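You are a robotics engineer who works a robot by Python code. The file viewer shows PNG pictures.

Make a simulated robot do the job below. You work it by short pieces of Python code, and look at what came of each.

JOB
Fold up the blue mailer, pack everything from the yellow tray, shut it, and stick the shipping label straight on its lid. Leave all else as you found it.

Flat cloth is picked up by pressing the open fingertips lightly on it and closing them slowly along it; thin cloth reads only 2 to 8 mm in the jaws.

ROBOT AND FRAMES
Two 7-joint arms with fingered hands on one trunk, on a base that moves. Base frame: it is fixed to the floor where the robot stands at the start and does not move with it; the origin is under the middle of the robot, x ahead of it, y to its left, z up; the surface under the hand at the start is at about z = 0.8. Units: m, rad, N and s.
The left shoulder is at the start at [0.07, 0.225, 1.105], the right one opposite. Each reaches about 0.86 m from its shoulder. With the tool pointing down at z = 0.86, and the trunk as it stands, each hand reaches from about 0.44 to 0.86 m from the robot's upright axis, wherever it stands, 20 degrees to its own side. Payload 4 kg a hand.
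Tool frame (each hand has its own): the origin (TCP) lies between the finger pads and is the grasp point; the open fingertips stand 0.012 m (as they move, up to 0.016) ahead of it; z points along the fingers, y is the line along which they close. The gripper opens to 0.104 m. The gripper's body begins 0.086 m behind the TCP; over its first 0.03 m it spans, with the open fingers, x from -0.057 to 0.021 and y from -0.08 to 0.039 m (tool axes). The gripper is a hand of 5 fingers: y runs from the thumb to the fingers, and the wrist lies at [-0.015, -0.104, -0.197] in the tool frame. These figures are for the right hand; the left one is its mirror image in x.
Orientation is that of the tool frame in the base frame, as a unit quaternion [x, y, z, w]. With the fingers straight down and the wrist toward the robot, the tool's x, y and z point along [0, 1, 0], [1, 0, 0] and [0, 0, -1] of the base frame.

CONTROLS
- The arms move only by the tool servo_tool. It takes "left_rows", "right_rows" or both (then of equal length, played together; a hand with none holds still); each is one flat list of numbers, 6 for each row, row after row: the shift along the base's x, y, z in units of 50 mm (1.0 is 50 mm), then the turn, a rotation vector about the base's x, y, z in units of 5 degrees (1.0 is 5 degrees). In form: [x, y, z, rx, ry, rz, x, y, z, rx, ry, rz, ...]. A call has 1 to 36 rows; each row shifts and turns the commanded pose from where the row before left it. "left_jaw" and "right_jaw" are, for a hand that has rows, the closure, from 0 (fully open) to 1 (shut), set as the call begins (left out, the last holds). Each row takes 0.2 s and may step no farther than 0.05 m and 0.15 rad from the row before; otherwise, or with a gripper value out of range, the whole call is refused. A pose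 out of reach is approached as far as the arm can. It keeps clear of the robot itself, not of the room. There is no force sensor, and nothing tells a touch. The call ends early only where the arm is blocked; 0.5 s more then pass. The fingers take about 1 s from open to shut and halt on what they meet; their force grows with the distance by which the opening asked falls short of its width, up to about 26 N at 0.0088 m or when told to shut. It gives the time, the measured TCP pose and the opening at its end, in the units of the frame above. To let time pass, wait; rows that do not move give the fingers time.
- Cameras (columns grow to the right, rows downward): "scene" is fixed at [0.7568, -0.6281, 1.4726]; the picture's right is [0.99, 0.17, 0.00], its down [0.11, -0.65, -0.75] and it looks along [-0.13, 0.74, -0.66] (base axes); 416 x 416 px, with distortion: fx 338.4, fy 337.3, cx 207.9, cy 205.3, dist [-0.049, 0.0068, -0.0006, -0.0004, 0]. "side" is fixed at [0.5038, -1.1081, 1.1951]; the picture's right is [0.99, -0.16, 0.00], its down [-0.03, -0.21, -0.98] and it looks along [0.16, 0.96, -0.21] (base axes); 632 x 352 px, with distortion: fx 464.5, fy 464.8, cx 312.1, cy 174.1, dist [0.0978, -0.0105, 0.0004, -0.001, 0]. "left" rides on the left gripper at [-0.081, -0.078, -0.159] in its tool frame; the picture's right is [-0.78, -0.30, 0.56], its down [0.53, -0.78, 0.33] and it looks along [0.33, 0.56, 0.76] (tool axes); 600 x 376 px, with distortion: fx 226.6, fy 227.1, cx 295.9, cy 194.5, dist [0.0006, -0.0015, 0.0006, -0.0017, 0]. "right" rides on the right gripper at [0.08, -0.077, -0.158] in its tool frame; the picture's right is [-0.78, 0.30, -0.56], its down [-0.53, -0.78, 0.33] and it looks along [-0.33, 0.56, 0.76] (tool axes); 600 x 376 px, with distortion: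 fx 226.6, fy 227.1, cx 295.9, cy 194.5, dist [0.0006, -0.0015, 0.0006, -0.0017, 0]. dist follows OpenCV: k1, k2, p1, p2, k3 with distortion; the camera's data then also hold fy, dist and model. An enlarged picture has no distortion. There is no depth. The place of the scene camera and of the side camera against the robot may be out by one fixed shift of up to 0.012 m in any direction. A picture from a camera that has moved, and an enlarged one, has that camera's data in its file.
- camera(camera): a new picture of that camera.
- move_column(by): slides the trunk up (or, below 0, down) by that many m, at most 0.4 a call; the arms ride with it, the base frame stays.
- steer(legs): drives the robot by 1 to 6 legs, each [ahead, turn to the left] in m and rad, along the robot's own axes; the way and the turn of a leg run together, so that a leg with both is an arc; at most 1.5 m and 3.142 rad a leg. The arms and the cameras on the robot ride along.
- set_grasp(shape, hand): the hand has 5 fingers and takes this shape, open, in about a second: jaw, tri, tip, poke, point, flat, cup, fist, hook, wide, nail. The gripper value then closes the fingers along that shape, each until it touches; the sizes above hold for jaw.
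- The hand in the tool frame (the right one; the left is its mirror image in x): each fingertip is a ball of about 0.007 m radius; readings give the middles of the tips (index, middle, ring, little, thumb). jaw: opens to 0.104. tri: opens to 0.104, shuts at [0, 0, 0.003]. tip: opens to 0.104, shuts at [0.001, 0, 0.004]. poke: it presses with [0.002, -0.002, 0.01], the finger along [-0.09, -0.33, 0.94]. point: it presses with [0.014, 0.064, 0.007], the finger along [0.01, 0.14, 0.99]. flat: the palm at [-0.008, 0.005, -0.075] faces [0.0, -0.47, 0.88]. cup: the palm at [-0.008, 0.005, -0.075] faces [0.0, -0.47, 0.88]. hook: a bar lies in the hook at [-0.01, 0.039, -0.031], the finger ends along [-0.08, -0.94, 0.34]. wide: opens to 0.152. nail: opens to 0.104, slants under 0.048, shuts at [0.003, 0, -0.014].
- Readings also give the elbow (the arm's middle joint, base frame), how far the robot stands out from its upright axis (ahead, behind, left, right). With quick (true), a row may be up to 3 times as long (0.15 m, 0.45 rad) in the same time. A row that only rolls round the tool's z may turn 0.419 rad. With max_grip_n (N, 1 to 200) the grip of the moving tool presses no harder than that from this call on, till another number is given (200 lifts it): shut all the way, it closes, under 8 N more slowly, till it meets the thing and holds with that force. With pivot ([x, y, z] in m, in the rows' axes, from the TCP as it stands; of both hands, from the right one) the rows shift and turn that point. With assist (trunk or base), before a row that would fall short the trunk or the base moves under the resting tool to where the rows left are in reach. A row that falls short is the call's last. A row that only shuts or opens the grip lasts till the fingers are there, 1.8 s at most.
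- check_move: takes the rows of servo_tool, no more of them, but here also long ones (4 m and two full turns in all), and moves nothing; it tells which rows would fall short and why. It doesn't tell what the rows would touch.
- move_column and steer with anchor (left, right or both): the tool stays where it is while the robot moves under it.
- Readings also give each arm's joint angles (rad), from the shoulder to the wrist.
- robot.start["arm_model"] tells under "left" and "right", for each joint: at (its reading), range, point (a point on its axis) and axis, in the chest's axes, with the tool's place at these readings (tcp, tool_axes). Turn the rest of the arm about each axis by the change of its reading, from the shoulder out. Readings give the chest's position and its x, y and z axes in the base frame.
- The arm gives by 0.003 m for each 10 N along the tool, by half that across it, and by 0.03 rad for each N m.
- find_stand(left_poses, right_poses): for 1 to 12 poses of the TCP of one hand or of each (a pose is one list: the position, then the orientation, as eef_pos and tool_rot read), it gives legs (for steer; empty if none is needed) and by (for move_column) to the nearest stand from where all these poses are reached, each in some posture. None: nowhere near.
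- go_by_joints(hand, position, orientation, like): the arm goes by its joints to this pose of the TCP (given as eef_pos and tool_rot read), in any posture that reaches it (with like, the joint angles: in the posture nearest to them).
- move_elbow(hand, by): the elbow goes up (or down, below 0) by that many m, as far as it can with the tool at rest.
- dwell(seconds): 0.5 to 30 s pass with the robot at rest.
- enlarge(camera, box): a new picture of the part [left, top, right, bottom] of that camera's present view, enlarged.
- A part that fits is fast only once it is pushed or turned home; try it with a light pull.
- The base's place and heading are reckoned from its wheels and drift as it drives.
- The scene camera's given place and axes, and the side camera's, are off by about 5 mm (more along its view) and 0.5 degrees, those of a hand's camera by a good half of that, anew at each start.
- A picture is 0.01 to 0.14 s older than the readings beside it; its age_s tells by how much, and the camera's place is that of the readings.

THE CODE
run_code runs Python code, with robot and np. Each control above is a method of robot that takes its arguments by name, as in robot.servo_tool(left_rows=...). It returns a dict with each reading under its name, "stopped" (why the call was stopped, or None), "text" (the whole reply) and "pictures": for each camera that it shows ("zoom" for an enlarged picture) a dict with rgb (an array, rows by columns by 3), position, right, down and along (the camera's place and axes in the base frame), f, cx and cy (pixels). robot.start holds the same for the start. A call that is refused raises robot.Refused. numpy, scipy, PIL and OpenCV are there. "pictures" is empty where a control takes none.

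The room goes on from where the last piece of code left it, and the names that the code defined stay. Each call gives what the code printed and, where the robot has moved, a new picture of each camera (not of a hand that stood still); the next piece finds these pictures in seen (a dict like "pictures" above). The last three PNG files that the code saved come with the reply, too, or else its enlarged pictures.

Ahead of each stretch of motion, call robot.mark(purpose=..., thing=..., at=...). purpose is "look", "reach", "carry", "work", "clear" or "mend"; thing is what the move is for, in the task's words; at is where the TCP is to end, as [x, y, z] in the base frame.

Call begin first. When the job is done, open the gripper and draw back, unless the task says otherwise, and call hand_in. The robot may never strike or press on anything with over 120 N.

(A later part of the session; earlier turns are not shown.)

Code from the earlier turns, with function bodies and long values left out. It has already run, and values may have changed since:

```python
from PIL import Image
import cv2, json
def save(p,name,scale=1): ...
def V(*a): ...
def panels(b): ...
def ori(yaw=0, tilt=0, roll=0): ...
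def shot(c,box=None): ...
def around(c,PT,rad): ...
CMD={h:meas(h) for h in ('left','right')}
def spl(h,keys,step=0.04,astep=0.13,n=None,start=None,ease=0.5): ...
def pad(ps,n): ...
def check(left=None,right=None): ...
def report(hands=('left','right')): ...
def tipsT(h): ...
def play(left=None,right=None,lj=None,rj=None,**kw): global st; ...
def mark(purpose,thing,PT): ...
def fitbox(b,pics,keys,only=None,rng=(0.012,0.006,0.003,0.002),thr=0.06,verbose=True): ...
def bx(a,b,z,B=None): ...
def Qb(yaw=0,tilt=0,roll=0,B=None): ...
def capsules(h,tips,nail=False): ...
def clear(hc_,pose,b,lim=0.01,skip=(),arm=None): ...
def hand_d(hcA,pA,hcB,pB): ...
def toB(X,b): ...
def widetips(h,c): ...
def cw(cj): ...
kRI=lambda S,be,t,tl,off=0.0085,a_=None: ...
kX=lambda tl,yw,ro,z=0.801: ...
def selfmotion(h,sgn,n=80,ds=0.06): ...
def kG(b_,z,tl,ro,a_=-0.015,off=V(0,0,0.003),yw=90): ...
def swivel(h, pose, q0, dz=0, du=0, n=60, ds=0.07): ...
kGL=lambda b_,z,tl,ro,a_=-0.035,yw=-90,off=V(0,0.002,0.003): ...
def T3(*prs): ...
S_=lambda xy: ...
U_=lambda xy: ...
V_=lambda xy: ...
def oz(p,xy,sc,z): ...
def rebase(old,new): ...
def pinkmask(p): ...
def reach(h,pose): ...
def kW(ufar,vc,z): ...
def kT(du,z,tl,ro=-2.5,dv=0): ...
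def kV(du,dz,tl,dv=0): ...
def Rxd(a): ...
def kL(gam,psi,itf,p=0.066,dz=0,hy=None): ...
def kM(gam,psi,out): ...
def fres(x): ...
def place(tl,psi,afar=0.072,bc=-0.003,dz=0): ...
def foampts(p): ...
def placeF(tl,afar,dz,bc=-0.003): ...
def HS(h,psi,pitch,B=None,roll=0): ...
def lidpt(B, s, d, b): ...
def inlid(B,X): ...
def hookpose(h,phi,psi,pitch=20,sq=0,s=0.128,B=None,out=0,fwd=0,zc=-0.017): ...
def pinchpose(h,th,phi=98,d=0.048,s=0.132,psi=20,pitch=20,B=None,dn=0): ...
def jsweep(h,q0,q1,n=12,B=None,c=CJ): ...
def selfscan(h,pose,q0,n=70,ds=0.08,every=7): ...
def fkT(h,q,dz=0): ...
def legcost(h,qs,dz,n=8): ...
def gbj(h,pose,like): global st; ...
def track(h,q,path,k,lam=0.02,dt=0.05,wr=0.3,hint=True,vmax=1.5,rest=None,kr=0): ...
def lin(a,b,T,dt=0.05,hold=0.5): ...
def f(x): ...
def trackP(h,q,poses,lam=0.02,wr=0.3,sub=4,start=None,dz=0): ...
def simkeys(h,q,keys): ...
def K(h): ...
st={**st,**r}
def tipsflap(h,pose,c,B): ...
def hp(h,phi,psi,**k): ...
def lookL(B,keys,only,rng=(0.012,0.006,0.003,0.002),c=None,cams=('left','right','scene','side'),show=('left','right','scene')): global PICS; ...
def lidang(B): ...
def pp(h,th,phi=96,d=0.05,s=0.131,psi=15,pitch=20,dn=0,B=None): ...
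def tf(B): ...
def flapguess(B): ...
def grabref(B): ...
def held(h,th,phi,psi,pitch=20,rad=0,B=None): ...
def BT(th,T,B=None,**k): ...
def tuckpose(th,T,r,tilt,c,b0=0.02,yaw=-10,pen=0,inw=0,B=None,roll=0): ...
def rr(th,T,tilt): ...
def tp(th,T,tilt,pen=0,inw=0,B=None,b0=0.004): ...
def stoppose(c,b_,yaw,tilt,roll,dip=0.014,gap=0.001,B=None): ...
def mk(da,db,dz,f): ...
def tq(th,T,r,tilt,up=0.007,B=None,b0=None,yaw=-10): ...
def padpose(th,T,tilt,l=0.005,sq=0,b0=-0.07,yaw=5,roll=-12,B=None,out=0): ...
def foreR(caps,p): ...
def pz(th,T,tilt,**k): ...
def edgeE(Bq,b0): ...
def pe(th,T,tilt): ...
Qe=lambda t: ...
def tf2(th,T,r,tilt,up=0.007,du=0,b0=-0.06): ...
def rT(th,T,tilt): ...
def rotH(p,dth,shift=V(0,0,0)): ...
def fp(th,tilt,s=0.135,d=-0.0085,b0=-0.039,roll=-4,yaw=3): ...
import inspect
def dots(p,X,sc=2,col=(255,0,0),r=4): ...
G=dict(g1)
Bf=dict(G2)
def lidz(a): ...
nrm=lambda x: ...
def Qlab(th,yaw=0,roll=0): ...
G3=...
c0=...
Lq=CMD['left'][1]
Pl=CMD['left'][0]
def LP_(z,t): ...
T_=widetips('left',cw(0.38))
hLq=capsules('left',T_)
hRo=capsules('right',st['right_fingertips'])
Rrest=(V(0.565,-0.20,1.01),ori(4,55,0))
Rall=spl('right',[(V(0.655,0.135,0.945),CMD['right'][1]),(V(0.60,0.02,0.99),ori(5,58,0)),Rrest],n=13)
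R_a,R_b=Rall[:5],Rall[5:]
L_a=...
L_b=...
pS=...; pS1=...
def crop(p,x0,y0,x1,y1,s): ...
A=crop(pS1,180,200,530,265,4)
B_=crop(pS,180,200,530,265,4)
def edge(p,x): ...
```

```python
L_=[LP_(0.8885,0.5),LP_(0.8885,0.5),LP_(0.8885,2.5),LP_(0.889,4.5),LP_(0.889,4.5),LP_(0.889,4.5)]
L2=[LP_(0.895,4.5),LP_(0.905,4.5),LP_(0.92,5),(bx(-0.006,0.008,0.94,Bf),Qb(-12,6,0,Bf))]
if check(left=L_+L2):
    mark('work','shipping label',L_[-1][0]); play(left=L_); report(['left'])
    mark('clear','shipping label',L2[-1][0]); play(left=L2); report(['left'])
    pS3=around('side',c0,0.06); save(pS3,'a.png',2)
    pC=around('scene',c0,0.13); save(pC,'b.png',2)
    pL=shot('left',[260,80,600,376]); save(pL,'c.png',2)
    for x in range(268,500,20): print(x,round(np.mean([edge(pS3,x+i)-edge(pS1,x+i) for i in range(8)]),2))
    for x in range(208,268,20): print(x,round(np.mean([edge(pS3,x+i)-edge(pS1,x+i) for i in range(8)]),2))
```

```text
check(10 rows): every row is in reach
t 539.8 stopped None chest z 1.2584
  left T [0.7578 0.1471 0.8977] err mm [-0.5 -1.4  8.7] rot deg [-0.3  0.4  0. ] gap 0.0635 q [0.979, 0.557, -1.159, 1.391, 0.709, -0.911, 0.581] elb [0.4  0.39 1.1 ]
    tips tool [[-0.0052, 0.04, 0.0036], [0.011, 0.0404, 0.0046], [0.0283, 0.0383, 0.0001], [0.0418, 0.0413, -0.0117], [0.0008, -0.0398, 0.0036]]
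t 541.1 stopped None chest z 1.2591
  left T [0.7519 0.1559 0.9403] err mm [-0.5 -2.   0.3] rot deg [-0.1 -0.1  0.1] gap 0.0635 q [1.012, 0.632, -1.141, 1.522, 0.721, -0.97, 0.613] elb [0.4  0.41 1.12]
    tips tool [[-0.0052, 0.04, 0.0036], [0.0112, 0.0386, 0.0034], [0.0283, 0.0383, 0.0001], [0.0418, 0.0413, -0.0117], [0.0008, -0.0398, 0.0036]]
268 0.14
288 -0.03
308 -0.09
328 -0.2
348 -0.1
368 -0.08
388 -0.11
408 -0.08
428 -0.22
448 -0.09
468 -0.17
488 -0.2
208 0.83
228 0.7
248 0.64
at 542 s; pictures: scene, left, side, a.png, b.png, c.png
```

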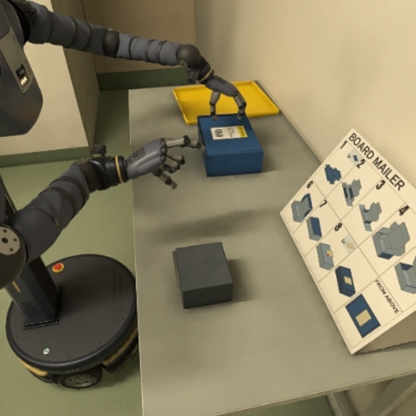

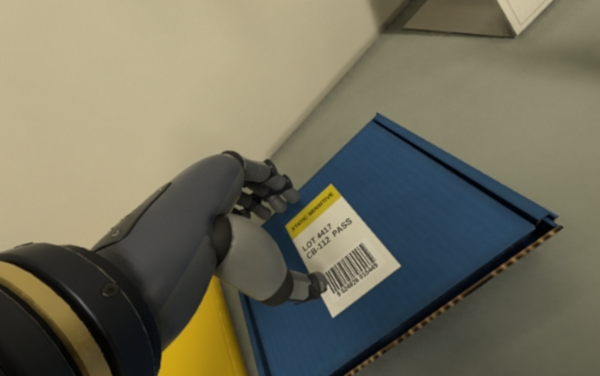

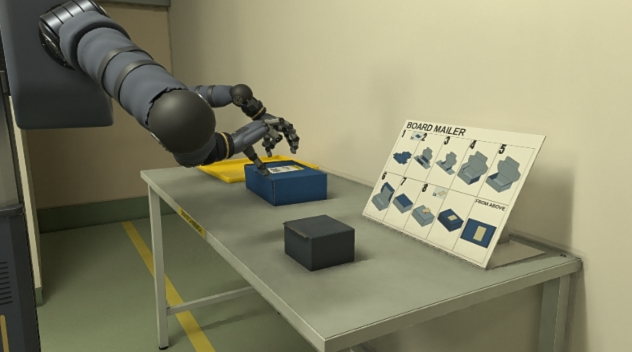

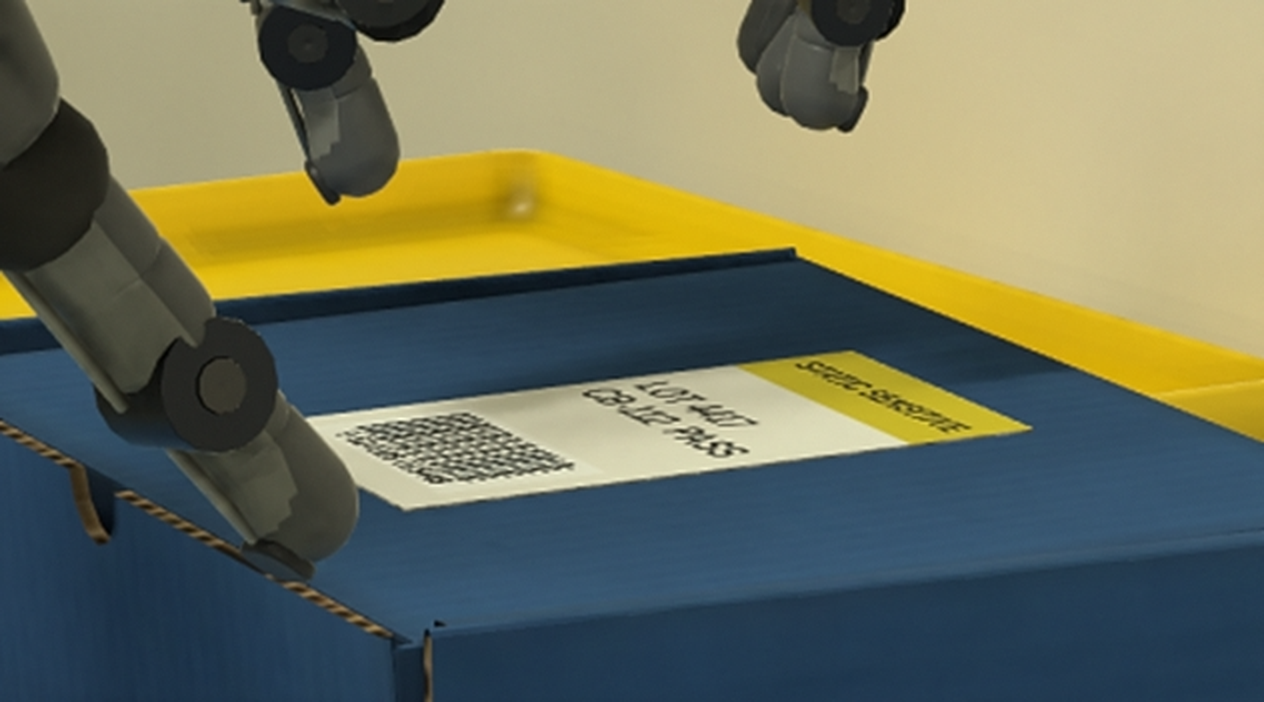

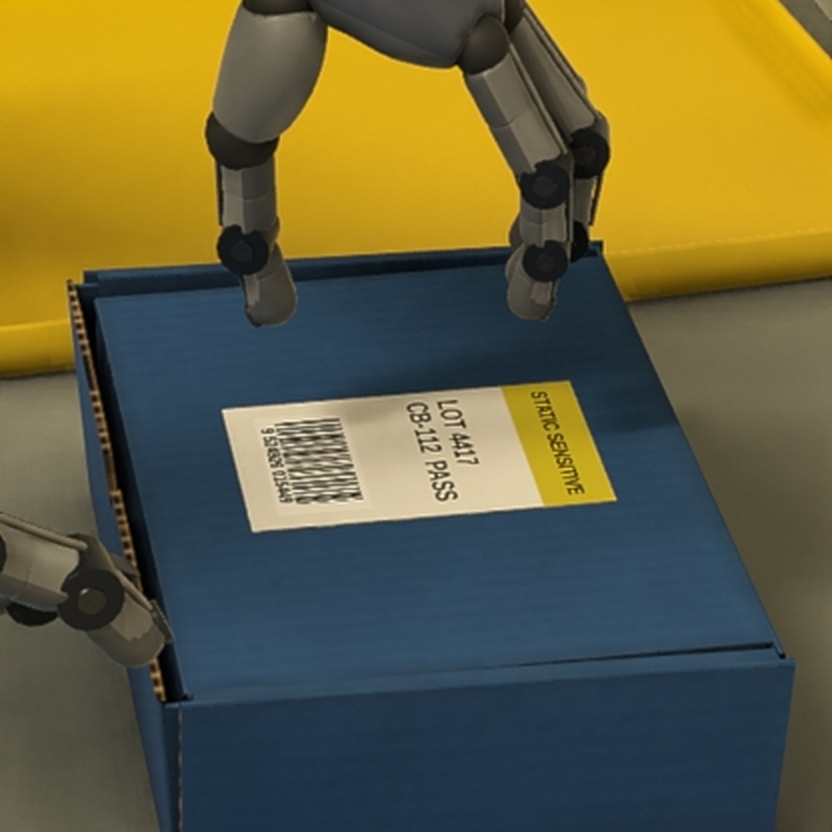

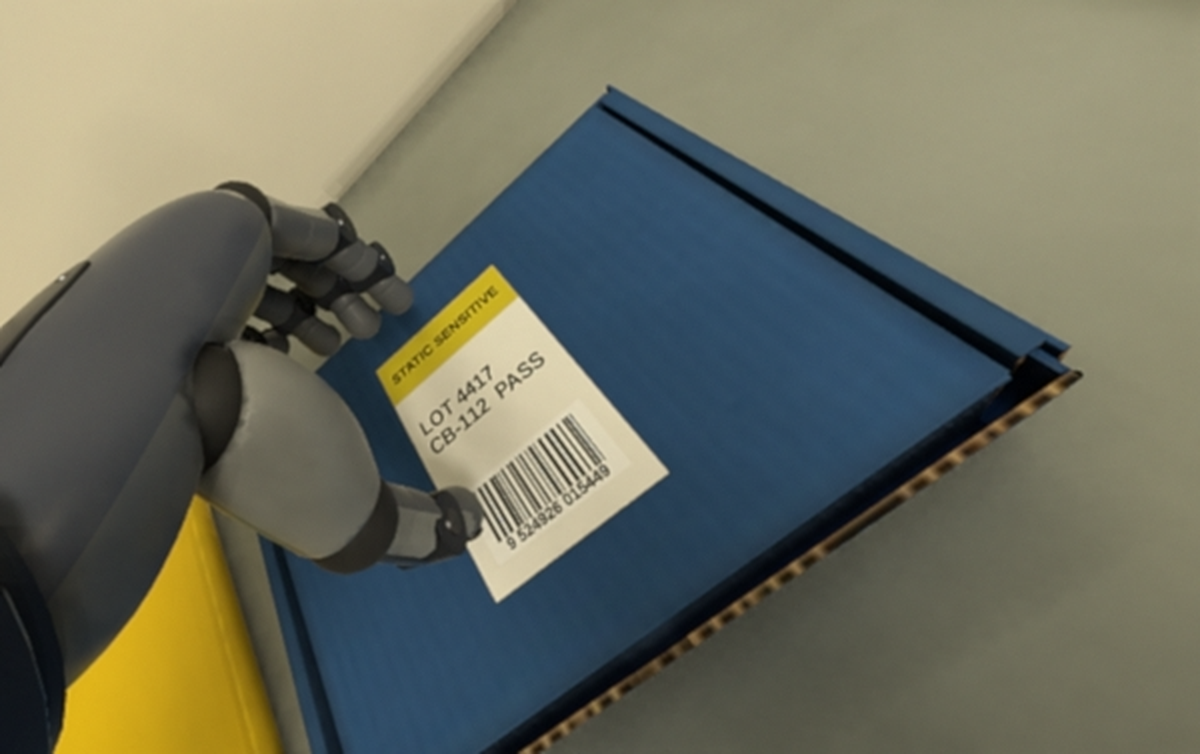

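```python
def onlid(p,xy):
    z=0.882
    for _ in range(3):
        X=toB(oz(p,xy,2,z),Bf); z=lidz(X[0])
    return X
for nm,p,lab,lid in (('scene',pC,((221,409),(570,380),(617,501),(251,532)),((94,298),(601,253),(770,643))),('left',pL,((498,603),(375,370),(493,263),(669,472)),((597,104),(1010,374)))):
    Lc=np.array([onlid(p,xy) for xy in lab]); Dc=np.array([onlid(p,xy) for xy in lid]); print(nm,np.round(Lc[:,:2],4).tolist(),np.round(Dc[:,:2],4).tolist())
    d=(Lc[1]-Lc[0])+(Lc[2]-Lc[3]); e=(Lc[0]-Lc[3])+(Lc[1]-Lc[2]); print('  centre',np.round(Lc.mean(0)[:2],4),'yaw',np.round(np.degrees([np.arctan2(d[1],d[0]),np.arctan2(-e[0],e[1])]),2))
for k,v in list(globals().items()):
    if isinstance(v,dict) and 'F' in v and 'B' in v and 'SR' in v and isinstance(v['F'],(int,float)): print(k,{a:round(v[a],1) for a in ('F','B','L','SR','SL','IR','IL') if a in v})
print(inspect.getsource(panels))
z1=around('side',bx(-0.09,-0.13,0.845,Bf),0.05); save(z1,'a.png',2)
z2=around('side',bx(0.09,-0.13,0.845,Bf),0.05); save(z2,'b.png',2)
z3=shot('left',[490,185,590,255]); save(z3,'c.png',2)
```

```text
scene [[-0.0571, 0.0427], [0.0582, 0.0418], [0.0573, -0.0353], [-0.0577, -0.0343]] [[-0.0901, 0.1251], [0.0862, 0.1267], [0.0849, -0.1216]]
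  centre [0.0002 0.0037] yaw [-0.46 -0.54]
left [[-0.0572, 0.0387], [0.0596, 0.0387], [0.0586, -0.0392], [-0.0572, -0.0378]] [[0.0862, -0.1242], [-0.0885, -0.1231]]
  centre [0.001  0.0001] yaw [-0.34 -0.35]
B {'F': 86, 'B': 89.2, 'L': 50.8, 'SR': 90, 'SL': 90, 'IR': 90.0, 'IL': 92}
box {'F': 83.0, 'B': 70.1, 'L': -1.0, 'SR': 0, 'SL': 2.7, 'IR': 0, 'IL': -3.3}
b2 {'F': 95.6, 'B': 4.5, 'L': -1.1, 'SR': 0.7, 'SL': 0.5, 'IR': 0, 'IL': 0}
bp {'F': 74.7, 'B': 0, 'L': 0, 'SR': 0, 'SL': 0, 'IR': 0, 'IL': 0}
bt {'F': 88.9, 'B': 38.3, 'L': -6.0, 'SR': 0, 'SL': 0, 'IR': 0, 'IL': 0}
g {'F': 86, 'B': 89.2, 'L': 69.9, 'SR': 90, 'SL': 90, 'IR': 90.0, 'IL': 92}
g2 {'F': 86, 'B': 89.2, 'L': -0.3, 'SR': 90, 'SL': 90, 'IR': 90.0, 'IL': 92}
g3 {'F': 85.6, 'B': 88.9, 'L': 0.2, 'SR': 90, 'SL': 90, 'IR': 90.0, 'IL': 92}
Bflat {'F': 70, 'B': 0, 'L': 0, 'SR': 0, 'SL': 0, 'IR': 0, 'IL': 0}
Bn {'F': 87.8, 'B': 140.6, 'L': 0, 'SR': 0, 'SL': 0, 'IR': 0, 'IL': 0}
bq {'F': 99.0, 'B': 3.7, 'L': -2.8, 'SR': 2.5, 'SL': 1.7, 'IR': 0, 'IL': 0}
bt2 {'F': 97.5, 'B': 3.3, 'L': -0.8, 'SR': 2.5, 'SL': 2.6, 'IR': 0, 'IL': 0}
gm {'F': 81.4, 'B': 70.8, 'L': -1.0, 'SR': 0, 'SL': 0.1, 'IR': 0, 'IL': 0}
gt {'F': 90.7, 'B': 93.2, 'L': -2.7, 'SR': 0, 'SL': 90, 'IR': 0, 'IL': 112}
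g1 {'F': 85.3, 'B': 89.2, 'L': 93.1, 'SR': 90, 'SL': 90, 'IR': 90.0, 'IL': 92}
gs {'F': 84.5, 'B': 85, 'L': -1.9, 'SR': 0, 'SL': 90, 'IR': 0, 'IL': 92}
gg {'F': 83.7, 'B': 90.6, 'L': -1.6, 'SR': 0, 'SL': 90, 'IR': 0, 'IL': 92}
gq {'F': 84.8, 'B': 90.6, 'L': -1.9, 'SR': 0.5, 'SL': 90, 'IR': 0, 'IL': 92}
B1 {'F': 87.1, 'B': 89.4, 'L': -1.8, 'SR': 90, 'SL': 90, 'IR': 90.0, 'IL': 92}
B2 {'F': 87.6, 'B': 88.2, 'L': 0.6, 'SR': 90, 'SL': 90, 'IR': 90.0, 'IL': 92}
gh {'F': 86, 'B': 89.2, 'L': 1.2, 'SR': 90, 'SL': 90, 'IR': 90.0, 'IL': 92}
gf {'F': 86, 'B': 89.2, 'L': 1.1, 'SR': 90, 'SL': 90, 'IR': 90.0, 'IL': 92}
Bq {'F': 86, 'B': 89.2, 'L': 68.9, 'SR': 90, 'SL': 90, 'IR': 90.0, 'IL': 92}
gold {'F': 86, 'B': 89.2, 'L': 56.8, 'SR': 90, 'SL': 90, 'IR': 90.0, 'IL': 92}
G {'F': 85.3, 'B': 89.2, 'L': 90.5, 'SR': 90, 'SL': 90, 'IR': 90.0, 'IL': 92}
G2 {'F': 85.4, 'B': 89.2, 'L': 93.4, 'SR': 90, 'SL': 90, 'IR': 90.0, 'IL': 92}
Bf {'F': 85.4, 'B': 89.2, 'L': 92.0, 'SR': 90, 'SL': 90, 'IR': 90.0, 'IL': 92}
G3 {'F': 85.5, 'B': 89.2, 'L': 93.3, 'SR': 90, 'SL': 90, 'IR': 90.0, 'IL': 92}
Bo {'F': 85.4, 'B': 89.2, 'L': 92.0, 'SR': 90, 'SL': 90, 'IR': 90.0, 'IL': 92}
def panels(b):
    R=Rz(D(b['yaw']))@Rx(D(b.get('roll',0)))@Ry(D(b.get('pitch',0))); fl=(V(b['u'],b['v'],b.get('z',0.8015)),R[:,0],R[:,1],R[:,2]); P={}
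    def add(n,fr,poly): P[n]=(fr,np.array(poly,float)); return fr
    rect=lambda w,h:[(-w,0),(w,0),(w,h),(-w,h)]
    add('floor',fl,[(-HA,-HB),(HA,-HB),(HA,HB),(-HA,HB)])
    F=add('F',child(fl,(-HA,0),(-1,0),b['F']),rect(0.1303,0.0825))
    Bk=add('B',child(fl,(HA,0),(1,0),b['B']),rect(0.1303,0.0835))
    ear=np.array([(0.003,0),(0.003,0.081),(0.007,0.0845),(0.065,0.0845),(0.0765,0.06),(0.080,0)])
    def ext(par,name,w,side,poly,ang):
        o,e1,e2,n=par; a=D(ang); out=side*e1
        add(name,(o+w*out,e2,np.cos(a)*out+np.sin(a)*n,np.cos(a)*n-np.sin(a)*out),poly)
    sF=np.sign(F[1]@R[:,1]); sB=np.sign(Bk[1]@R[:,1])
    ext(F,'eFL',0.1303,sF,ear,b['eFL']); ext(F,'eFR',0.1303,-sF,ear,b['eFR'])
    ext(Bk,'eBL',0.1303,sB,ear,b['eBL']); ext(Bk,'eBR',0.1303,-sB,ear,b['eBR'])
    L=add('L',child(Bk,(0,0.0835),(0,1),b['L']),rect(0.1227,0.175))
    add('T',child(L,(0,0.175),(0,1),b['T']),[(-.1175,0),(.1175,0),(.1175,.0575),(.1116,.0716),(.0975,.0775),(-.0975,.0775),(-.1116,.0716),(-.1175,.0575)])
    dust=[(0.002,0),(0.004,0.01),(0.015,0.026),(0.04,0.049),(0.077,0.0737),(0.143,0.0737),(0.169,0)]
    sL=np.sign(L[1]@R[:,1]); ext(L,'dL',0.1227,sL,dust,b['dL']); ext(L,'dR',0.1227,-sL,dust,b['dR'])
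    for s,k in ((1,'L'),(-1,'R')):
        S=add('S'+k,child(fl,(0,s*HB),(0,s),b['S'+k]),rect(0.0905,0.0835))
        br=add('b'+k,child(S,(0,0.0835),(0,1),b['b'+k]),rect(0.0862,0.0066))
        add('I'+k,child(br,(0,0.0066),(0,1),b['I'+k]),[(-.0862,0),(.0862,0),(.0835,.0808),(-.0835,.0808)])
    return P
at 545 s; pictures: a.png, b.png, c.png
```

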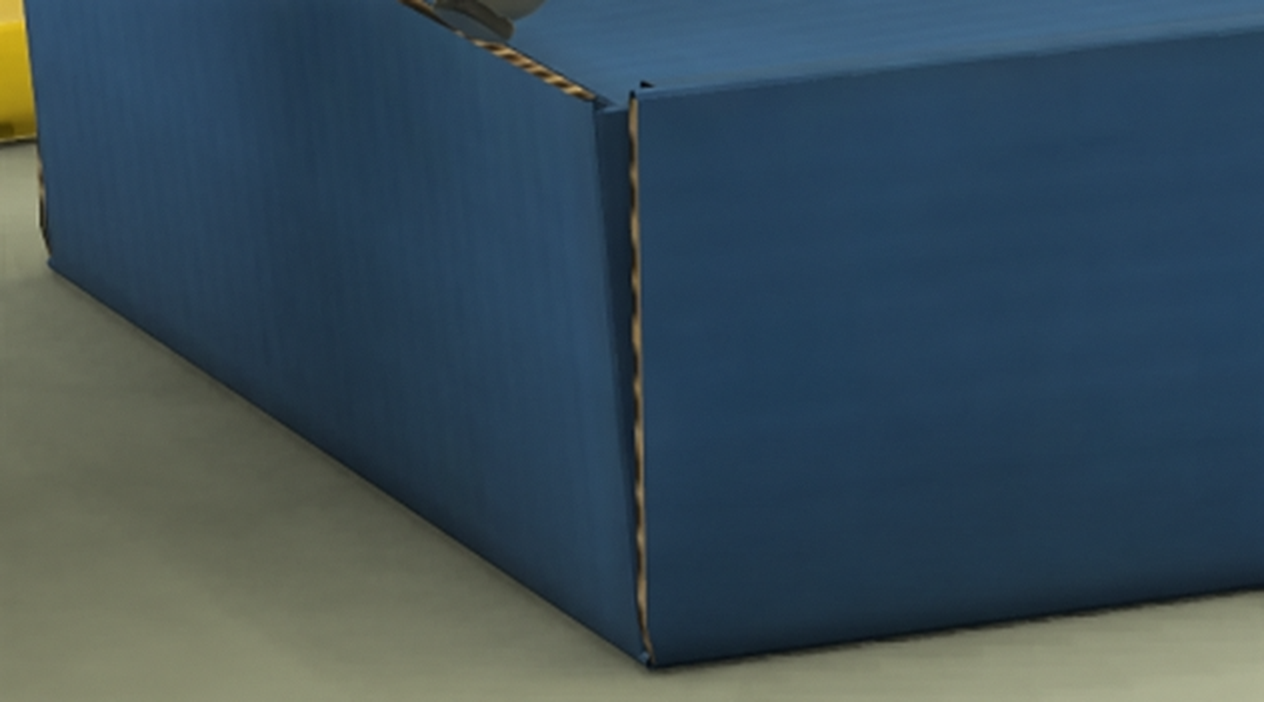

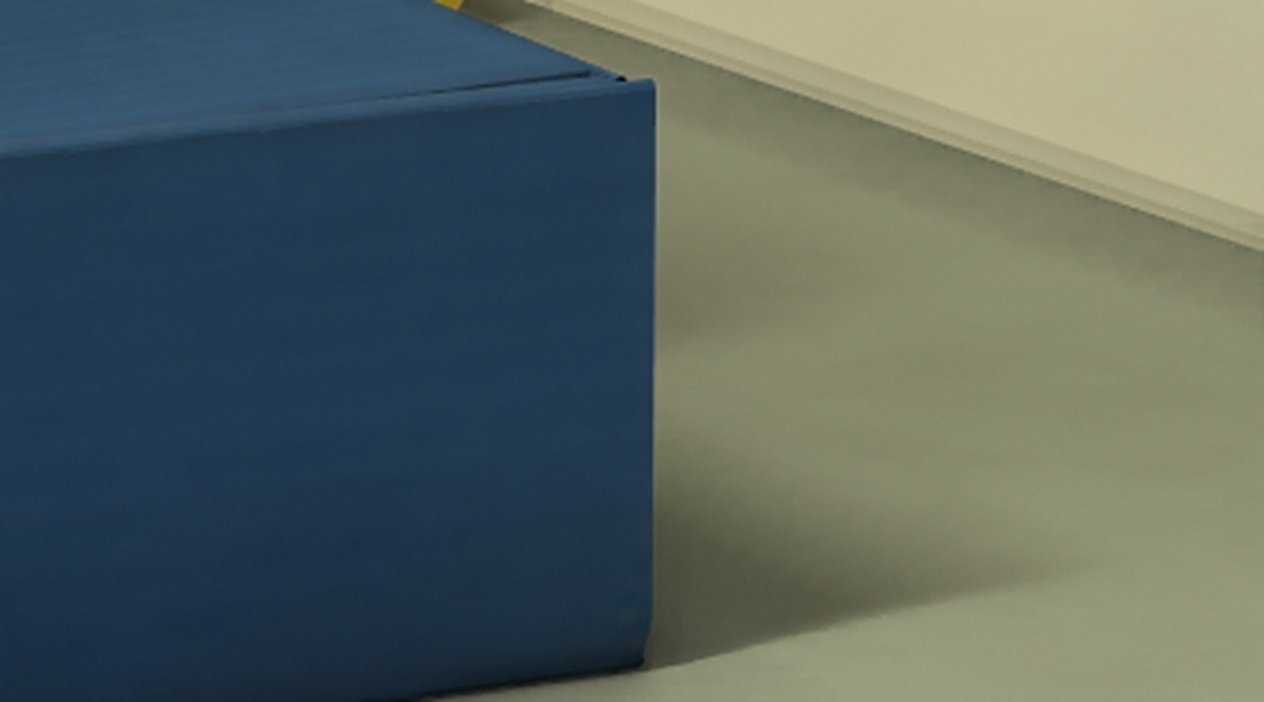

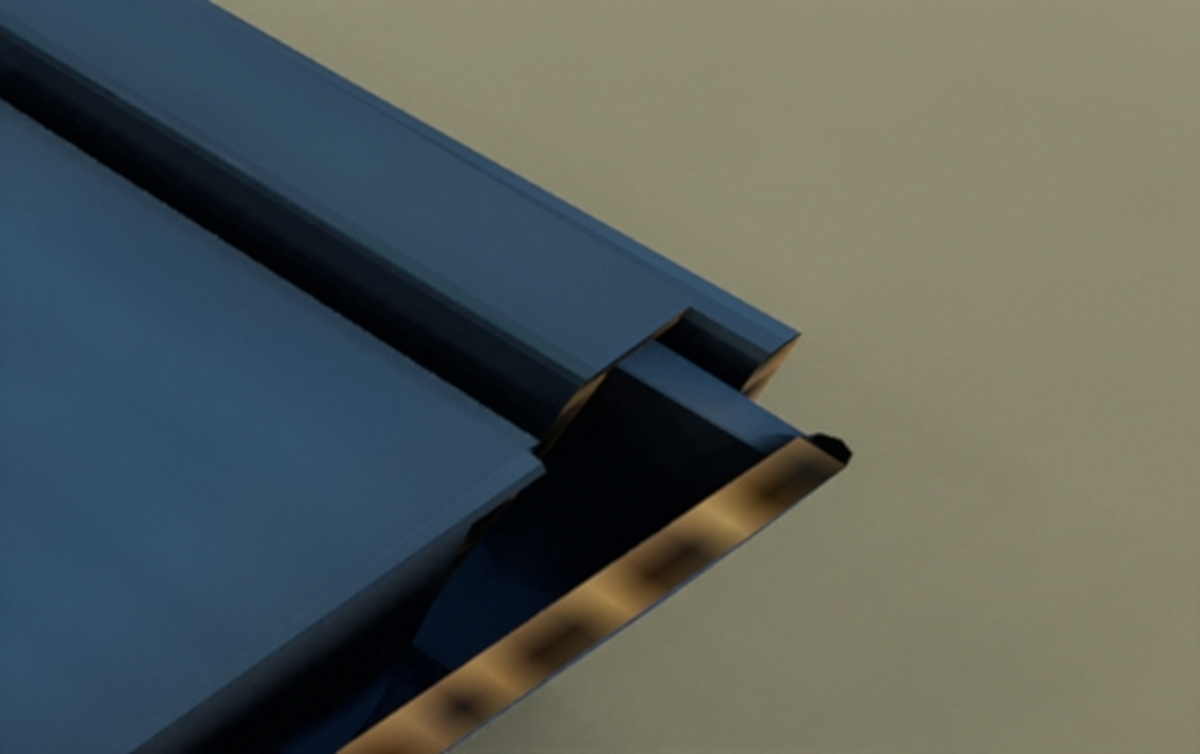

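```python
G4=dict(G3); G4=fitbox(G4,[shot('left'),around('scene',bx(0,0,0.87,G),0.16),around('side',bx(0,0,0.86,G),0.12)],['u','v','yaw','L','F'],only=['L','F','SR','B'],rng=(0.005,0.003,0.002))
for xy in ((1083,374),(880,505),(600,712)): print('F outer top edge',np.round(toB(oz(pL,xy,2,0.884),Bf),4))
def LS(a,z,t=11,b=0.062): return (bx(a,b,z,Bf),Qb(0,t,-2,Bf))
hLn=capsules('left',st['left_fingertips'])
keys=[(bx(-0.055,0.05,0.925,Bf),Qb(-3,10,-2,Bf)),LS(-0.0735,0.902),LS(-0.0735,0.888)]
L_=spl('left',keys,step=0.022)+[LS(-0.0735,0.883),LS(-0.0735,0.8805)]
for l in L_: print(np.round(toB(l[0],Bf),3),clear(hLn,l,G4,0.01))
print(np.round([toB(L_[-1][0]+L_[-1][1]@np.array(t),Bf) for t in st['left_fingertips']],4))
for o in trackP('left',st['left_joint angles'],L_)[::3]: print(np.round(o[0],2))
check(left=L_)
```

```text
{'u': 0.7556, 'v': 0.1474, 'yaw': -3.6, 'L': 93.2, 'F': 85.9} n 303 med |r| mm 0.44
F outer top edge [-0.0976 -0.131   0.884 ]
F outer top edge [-0.0961 -0.075   0.884 ]
F outer top edge [-0.0989  0.024   0.884 ]
[-0.019  0.02   0.939] []
[-0.034  0.033  0.935] []
[-0.048  0.045  0.929] []
[-0.063  0.055  0.919] []
[-0.073  0.062  0.904] ['F/th2 8']
[-0.074  0.062  0.888] ['F/th2 6', 'L/mid2 3', 'L/idx2 4']
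[-0.074  0.062  0.883] ['F/th2 6', 'L/mid2 -2', 'L/idx2 -1']
[-0.074  0.062  0.881] ['F/th2 6', 'L/mid2 -4', 'L/idx2 -4']
[[-0.0335  0.0569  0.8848]
 [-0.035   0.0733  0.8841]
 [-0.0359  0.0905  0.8867]
 [-0.0352  0.1045  0.8984]
 [-0.1119  0.0624  0.8694]]
[ 0.98  0.68 -1.13  1.59  0.68 -0.97  0.67]
[ 0.82  0.83 -1.08  1.78  0.48 -0.96  0.93]
[ 0.73  0.83 -1.09  1.76  0.36 -0.91  1.01]
check(8 rows): every row is in reach
at 548 s; pictures: scene, side, 2007_zoom.png, 2009_zoom.png
```

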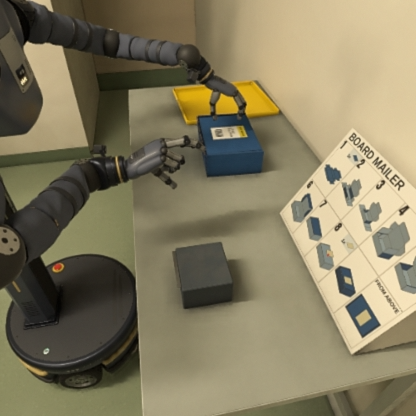

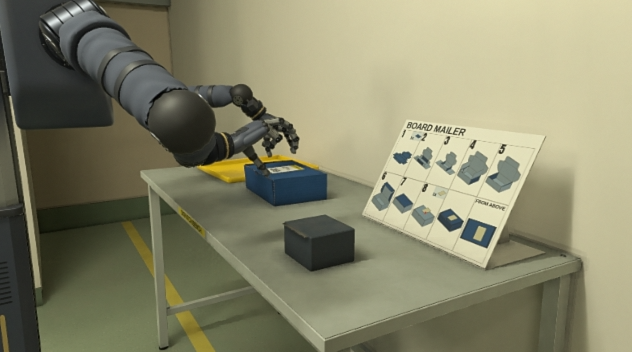

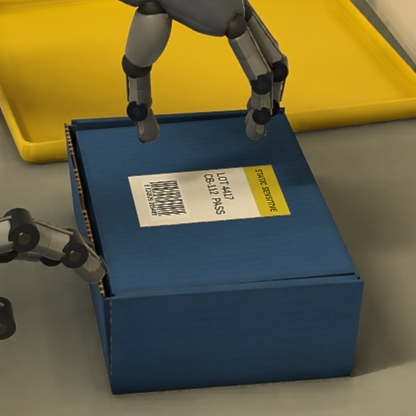

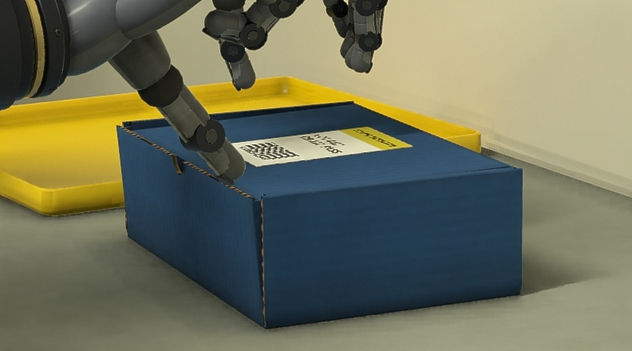

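```python
mark('work','blue mailer',L_[-1][0]); play(left=L_)
play(left=[CMD['left']],lj=cw(0.65),max_grip_n=10); report(['left'])
print(np.round([toB(t,Bf) for t in tipsT('left')],4))
z4=around('side',bx(-0.09,-0.13,0.845,Bf),0.05); save(z4,'a.png',2)
pC=around('scene',c0,0.13); save(pC,'b.png',2)
pL=shot('left'); save(pL,'c.png',2)
```

```text
t 550.8 stopped None chest z 1.2586
  left T [0.6896 0.2156 0.8864] err mm [ 0.9 -0.7  5.9] rot deg [-0.3 -1.3  0. ] gap 0.0497 q [0.73, 0.829, -1.086, 1.77, 0.332, -0.904, 1.026] elb [0.33 0.46 1.09]
    tips tool [[-0.0067, 0.0301, 0.0038], [0.0112, 0.0371, 0.0035], [0.0279, 0.0282, -0.0006], [0.042, 0.0286, -0.0119], [0.0, -0.0308, 0.0033]]
[[-0.0424  0.0547  0.8894]
 [-0.0356  0.0727  0.8905]
 [-0.0451  0.0894  0.8919]
 [-0.0471  0.1039  0.9025]
 [-0.102   0.061   0.8766]]
at 552 s; pictures: scene, left, side, a.png, b.png, c.png
```

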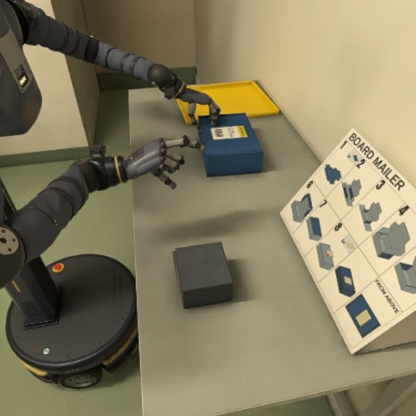

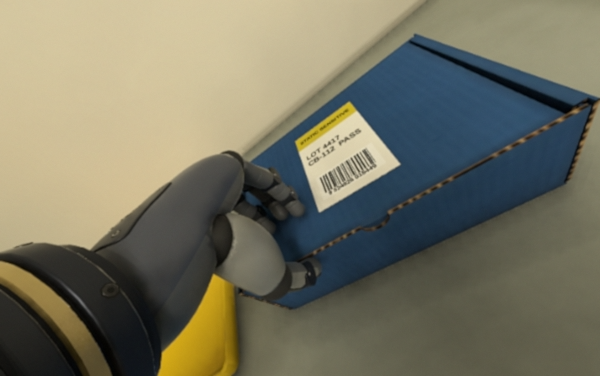

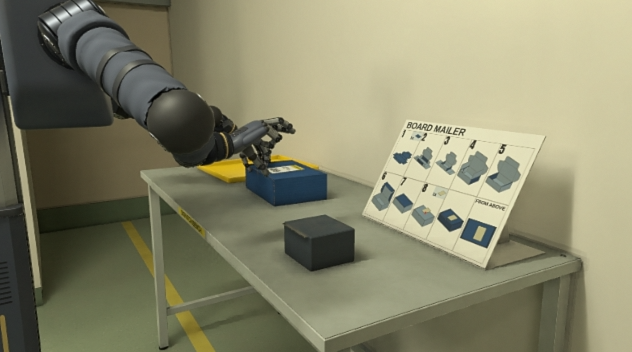

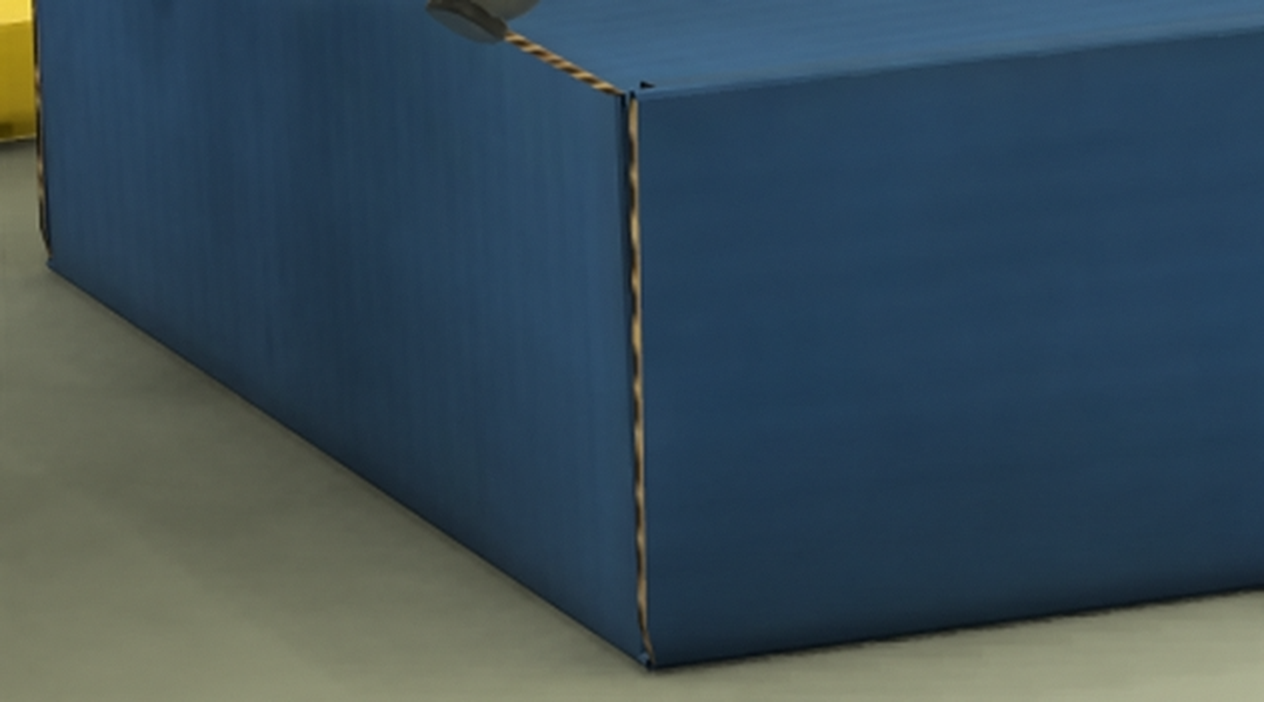

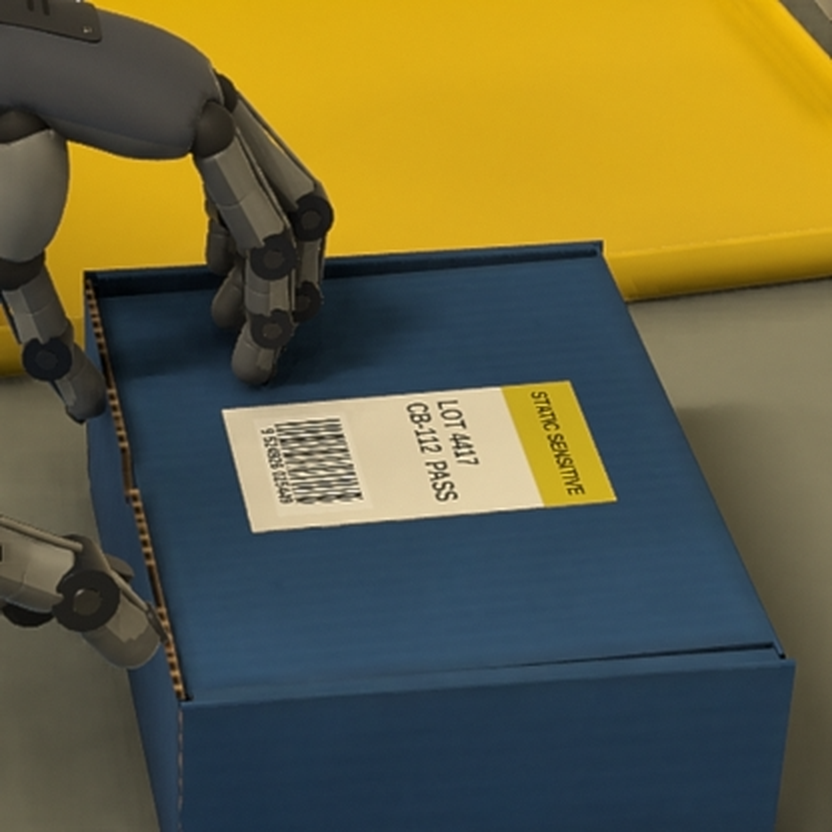

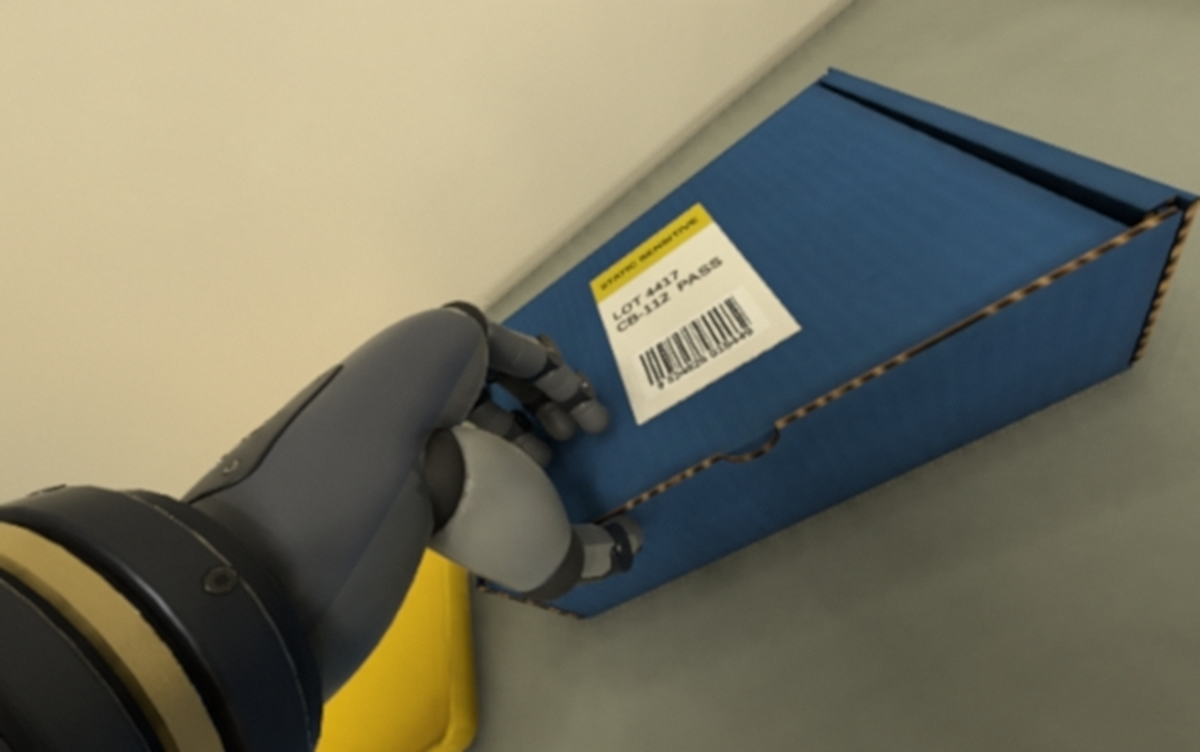

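```python
L_a=[LS(-0.0735,0.885),LS(-0.0745,0.893),LS(-0.077,0.908),LS(-0.083,0.928)]
Lrest=(V(0.57,0.27,1.02),ori(-2,25,0))
L_b=spl('left',[(bx(-0.115,0.075,0.975,Bf),Qb(0,15,-1,Bf)),Lrest],start=L_a[-1],step=0.035)
for o in trackP('left',st['left_joint angles'],L_a+L_b)[::2]: print(np.round(o[0],2),np.round(o[1],2))
hLo=capsules('left',widetips('left',0.0))
for l in L_b: print(np.round(l[0],3),clear(hLo,l,G4,0.02))
if check(left=L_a+L_b):
    mark('clear','blue mailer',Lrest[0]); play(left=L_a,lj=cw(0.38)); play(left=L_b,lj=0.0); report()
    z4=around('side',bx(-0.09,-0.13,0.845,Bf),0.05); save(z4,'a.png',2)
    pC=around('scene',c0,0.16); save(pC,'b.png',2)
    pL=shot('left'); save(pL,'c.png',2)
```

```text
[ 0.74  0.83 -1.09  1.76  0.36 -0.91  1.01] [0.32 0.46 1.09]
[ 0.77  0.85 -1.08  1.82  0.4  -0.96  1.  ] [0.33 0.46 1.1 ]
[ 0.79  0.93 -1.05  1.95  0.43 -1.03  1.02] [0.32 0.48 1.12]
[ 0.75  1.07 -1.01  2.15  0.37 -1.06  1.1 ] [0.28 0.51 1.14]
[ 0.64  1.25 -0.97  2.35  0.22 -1.04  1.26] [0.24 0.53 1.17]
[0.669 0.222 0.948] []
[0.654 0.229 0.969] []
[0.635 0.238 0.987] []
[0.613 0.249 1.002] []
[0.591 0.26  1.013] []
[0.57 0.27 1.02] []
check(10 rows): every row is in reach
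t 557.3 stopped None chest z 1.2585
  left T [0.5689 0.2692 1.0201] err mm [-1.1 -0.8  0.1] rot deg [-0.3 -0.1  0. ] gap 0.1518 q [0.564, 1.356, -0.951, 2.435, 0.112, -1.011, 1.372] elb [0.22 0.54 1.19]
    tips tool [[-0.0063, 0.0831, -0.0138], [0.0113, 0.0822, -0.0134], [0.0279, 0.0831, -0.0151], [0.0458, 0.0786, -0.0374], [0.0004, -0.0839, -0.015]]
  right T [ 0.566  -0.1985  1.0091] err mm [ 1.   1.5 -0.9] rot deg [ 0.1 -0.7 -0. ] gap 0.0974 q [0.555, 1.126, -1.443, 2.346, -1.009, -1.272, 1.843] elb [ 0.26 -0.51  1.13]
    tips tool [[0.0088, 0.0579, 0.0031], [-0.0089, 0.0584, 0.0039], [-0.0248, -0.0066, -0.0562], [-0.036, -0.007, -0.0614], [0.0004, -0.059, 0.0027]]
at 558 s; pictures: scene, left, side, a.png, b.png, c.png
```

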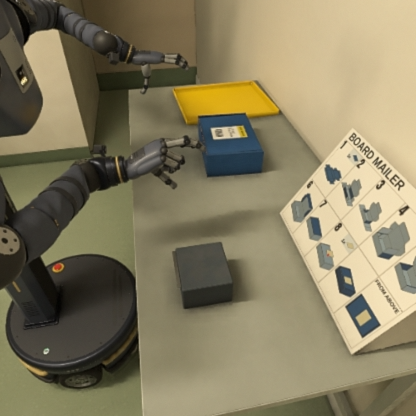

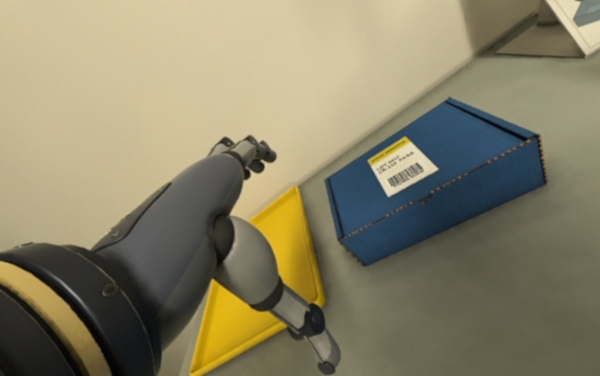

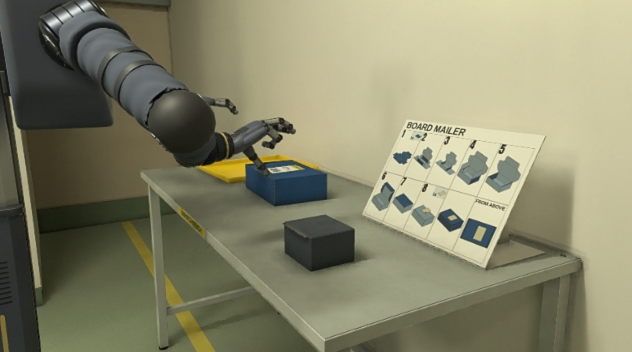

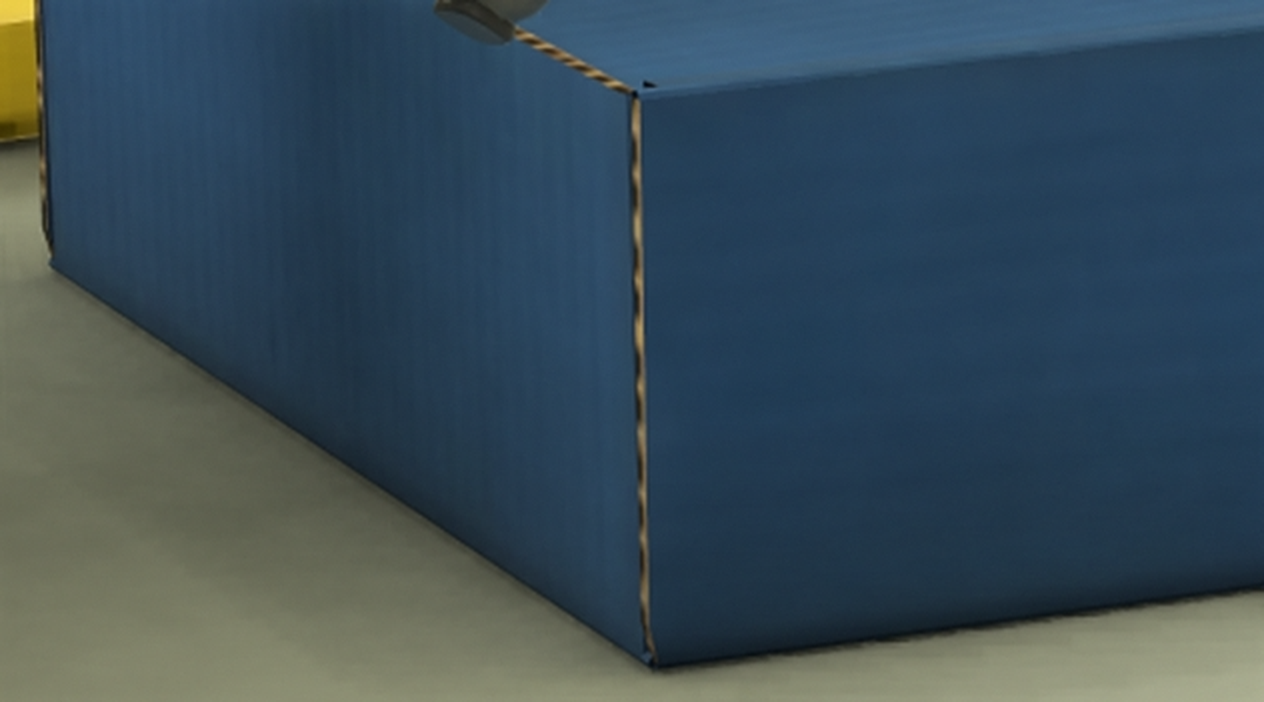

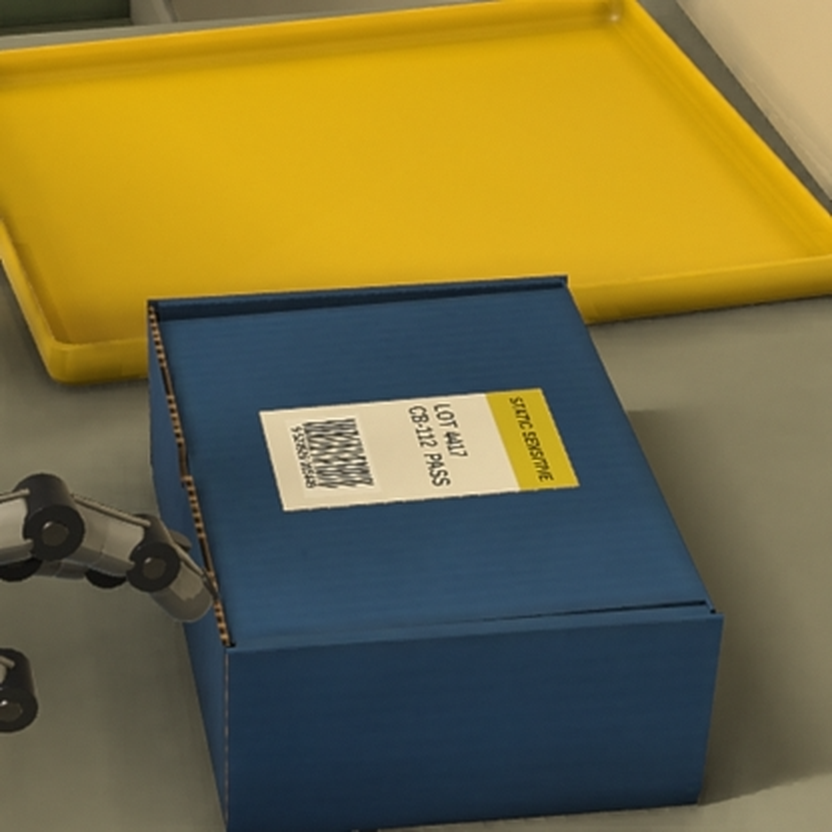

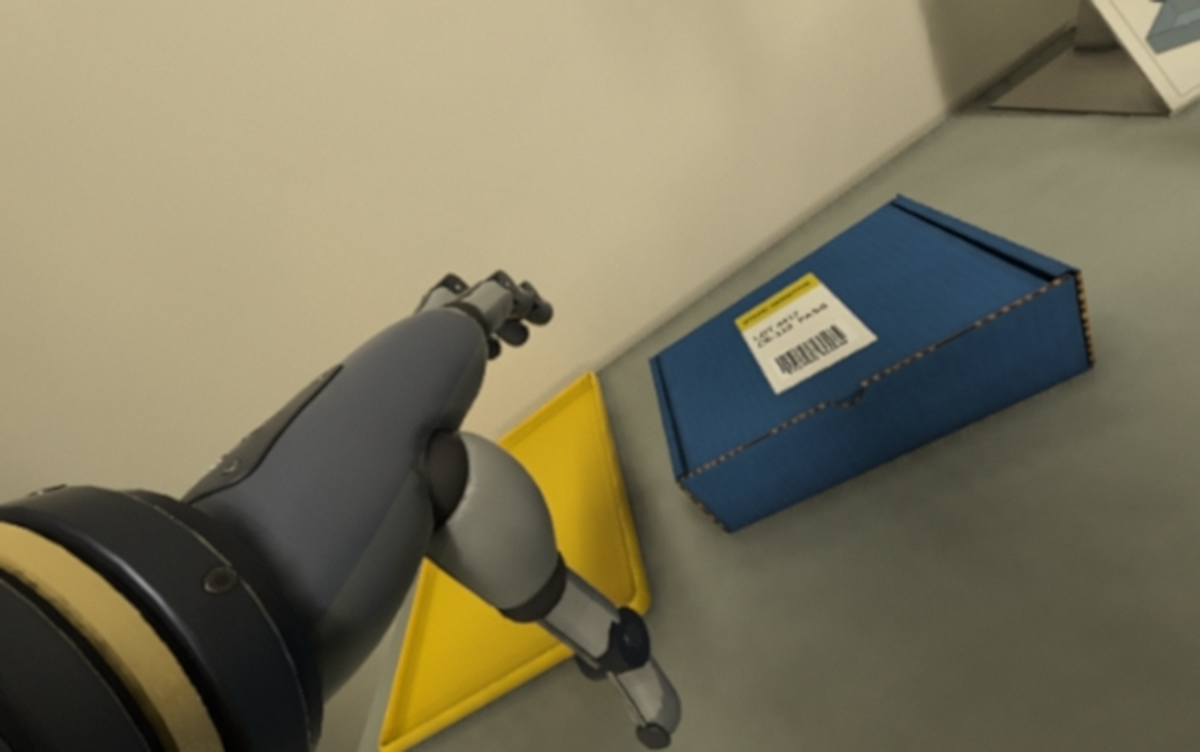

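```python
import time; time.sleep(2)
now=robot.camera(camera='scene')['pictures']['scene']['rgb']; s0=robot.start['pictures']['scene']['rgb']
Image.fromarray(np.hstack([s0,now])).resize((1664,832),Image.LANCZOS).save('a.png')
t_=shot('scene',[165,70,290,185]); save(t_,'b.png',2)
u_=shot('left',[150,150,380,376]); save(u_,'c.png',2)
G5=fitbox(dict(G4,F=89),[shot('left'),around('scene',bx(0,0,0.87,G),0.16),around('side',bx(0,0,0.86,G),0.12)],['u','v','yaw','L','F'],only=['L','F','SR','B'],rng=(0.005,0.003,0.002))
```

```text
{'u': 0.7567, 'v': 0.15, 'yaw': -3.6, 'L': 92.2, 'F': 89.2} n 422 med |r| mm 0.51
at 562 s; pictures: a.png, b.png, c.png
```

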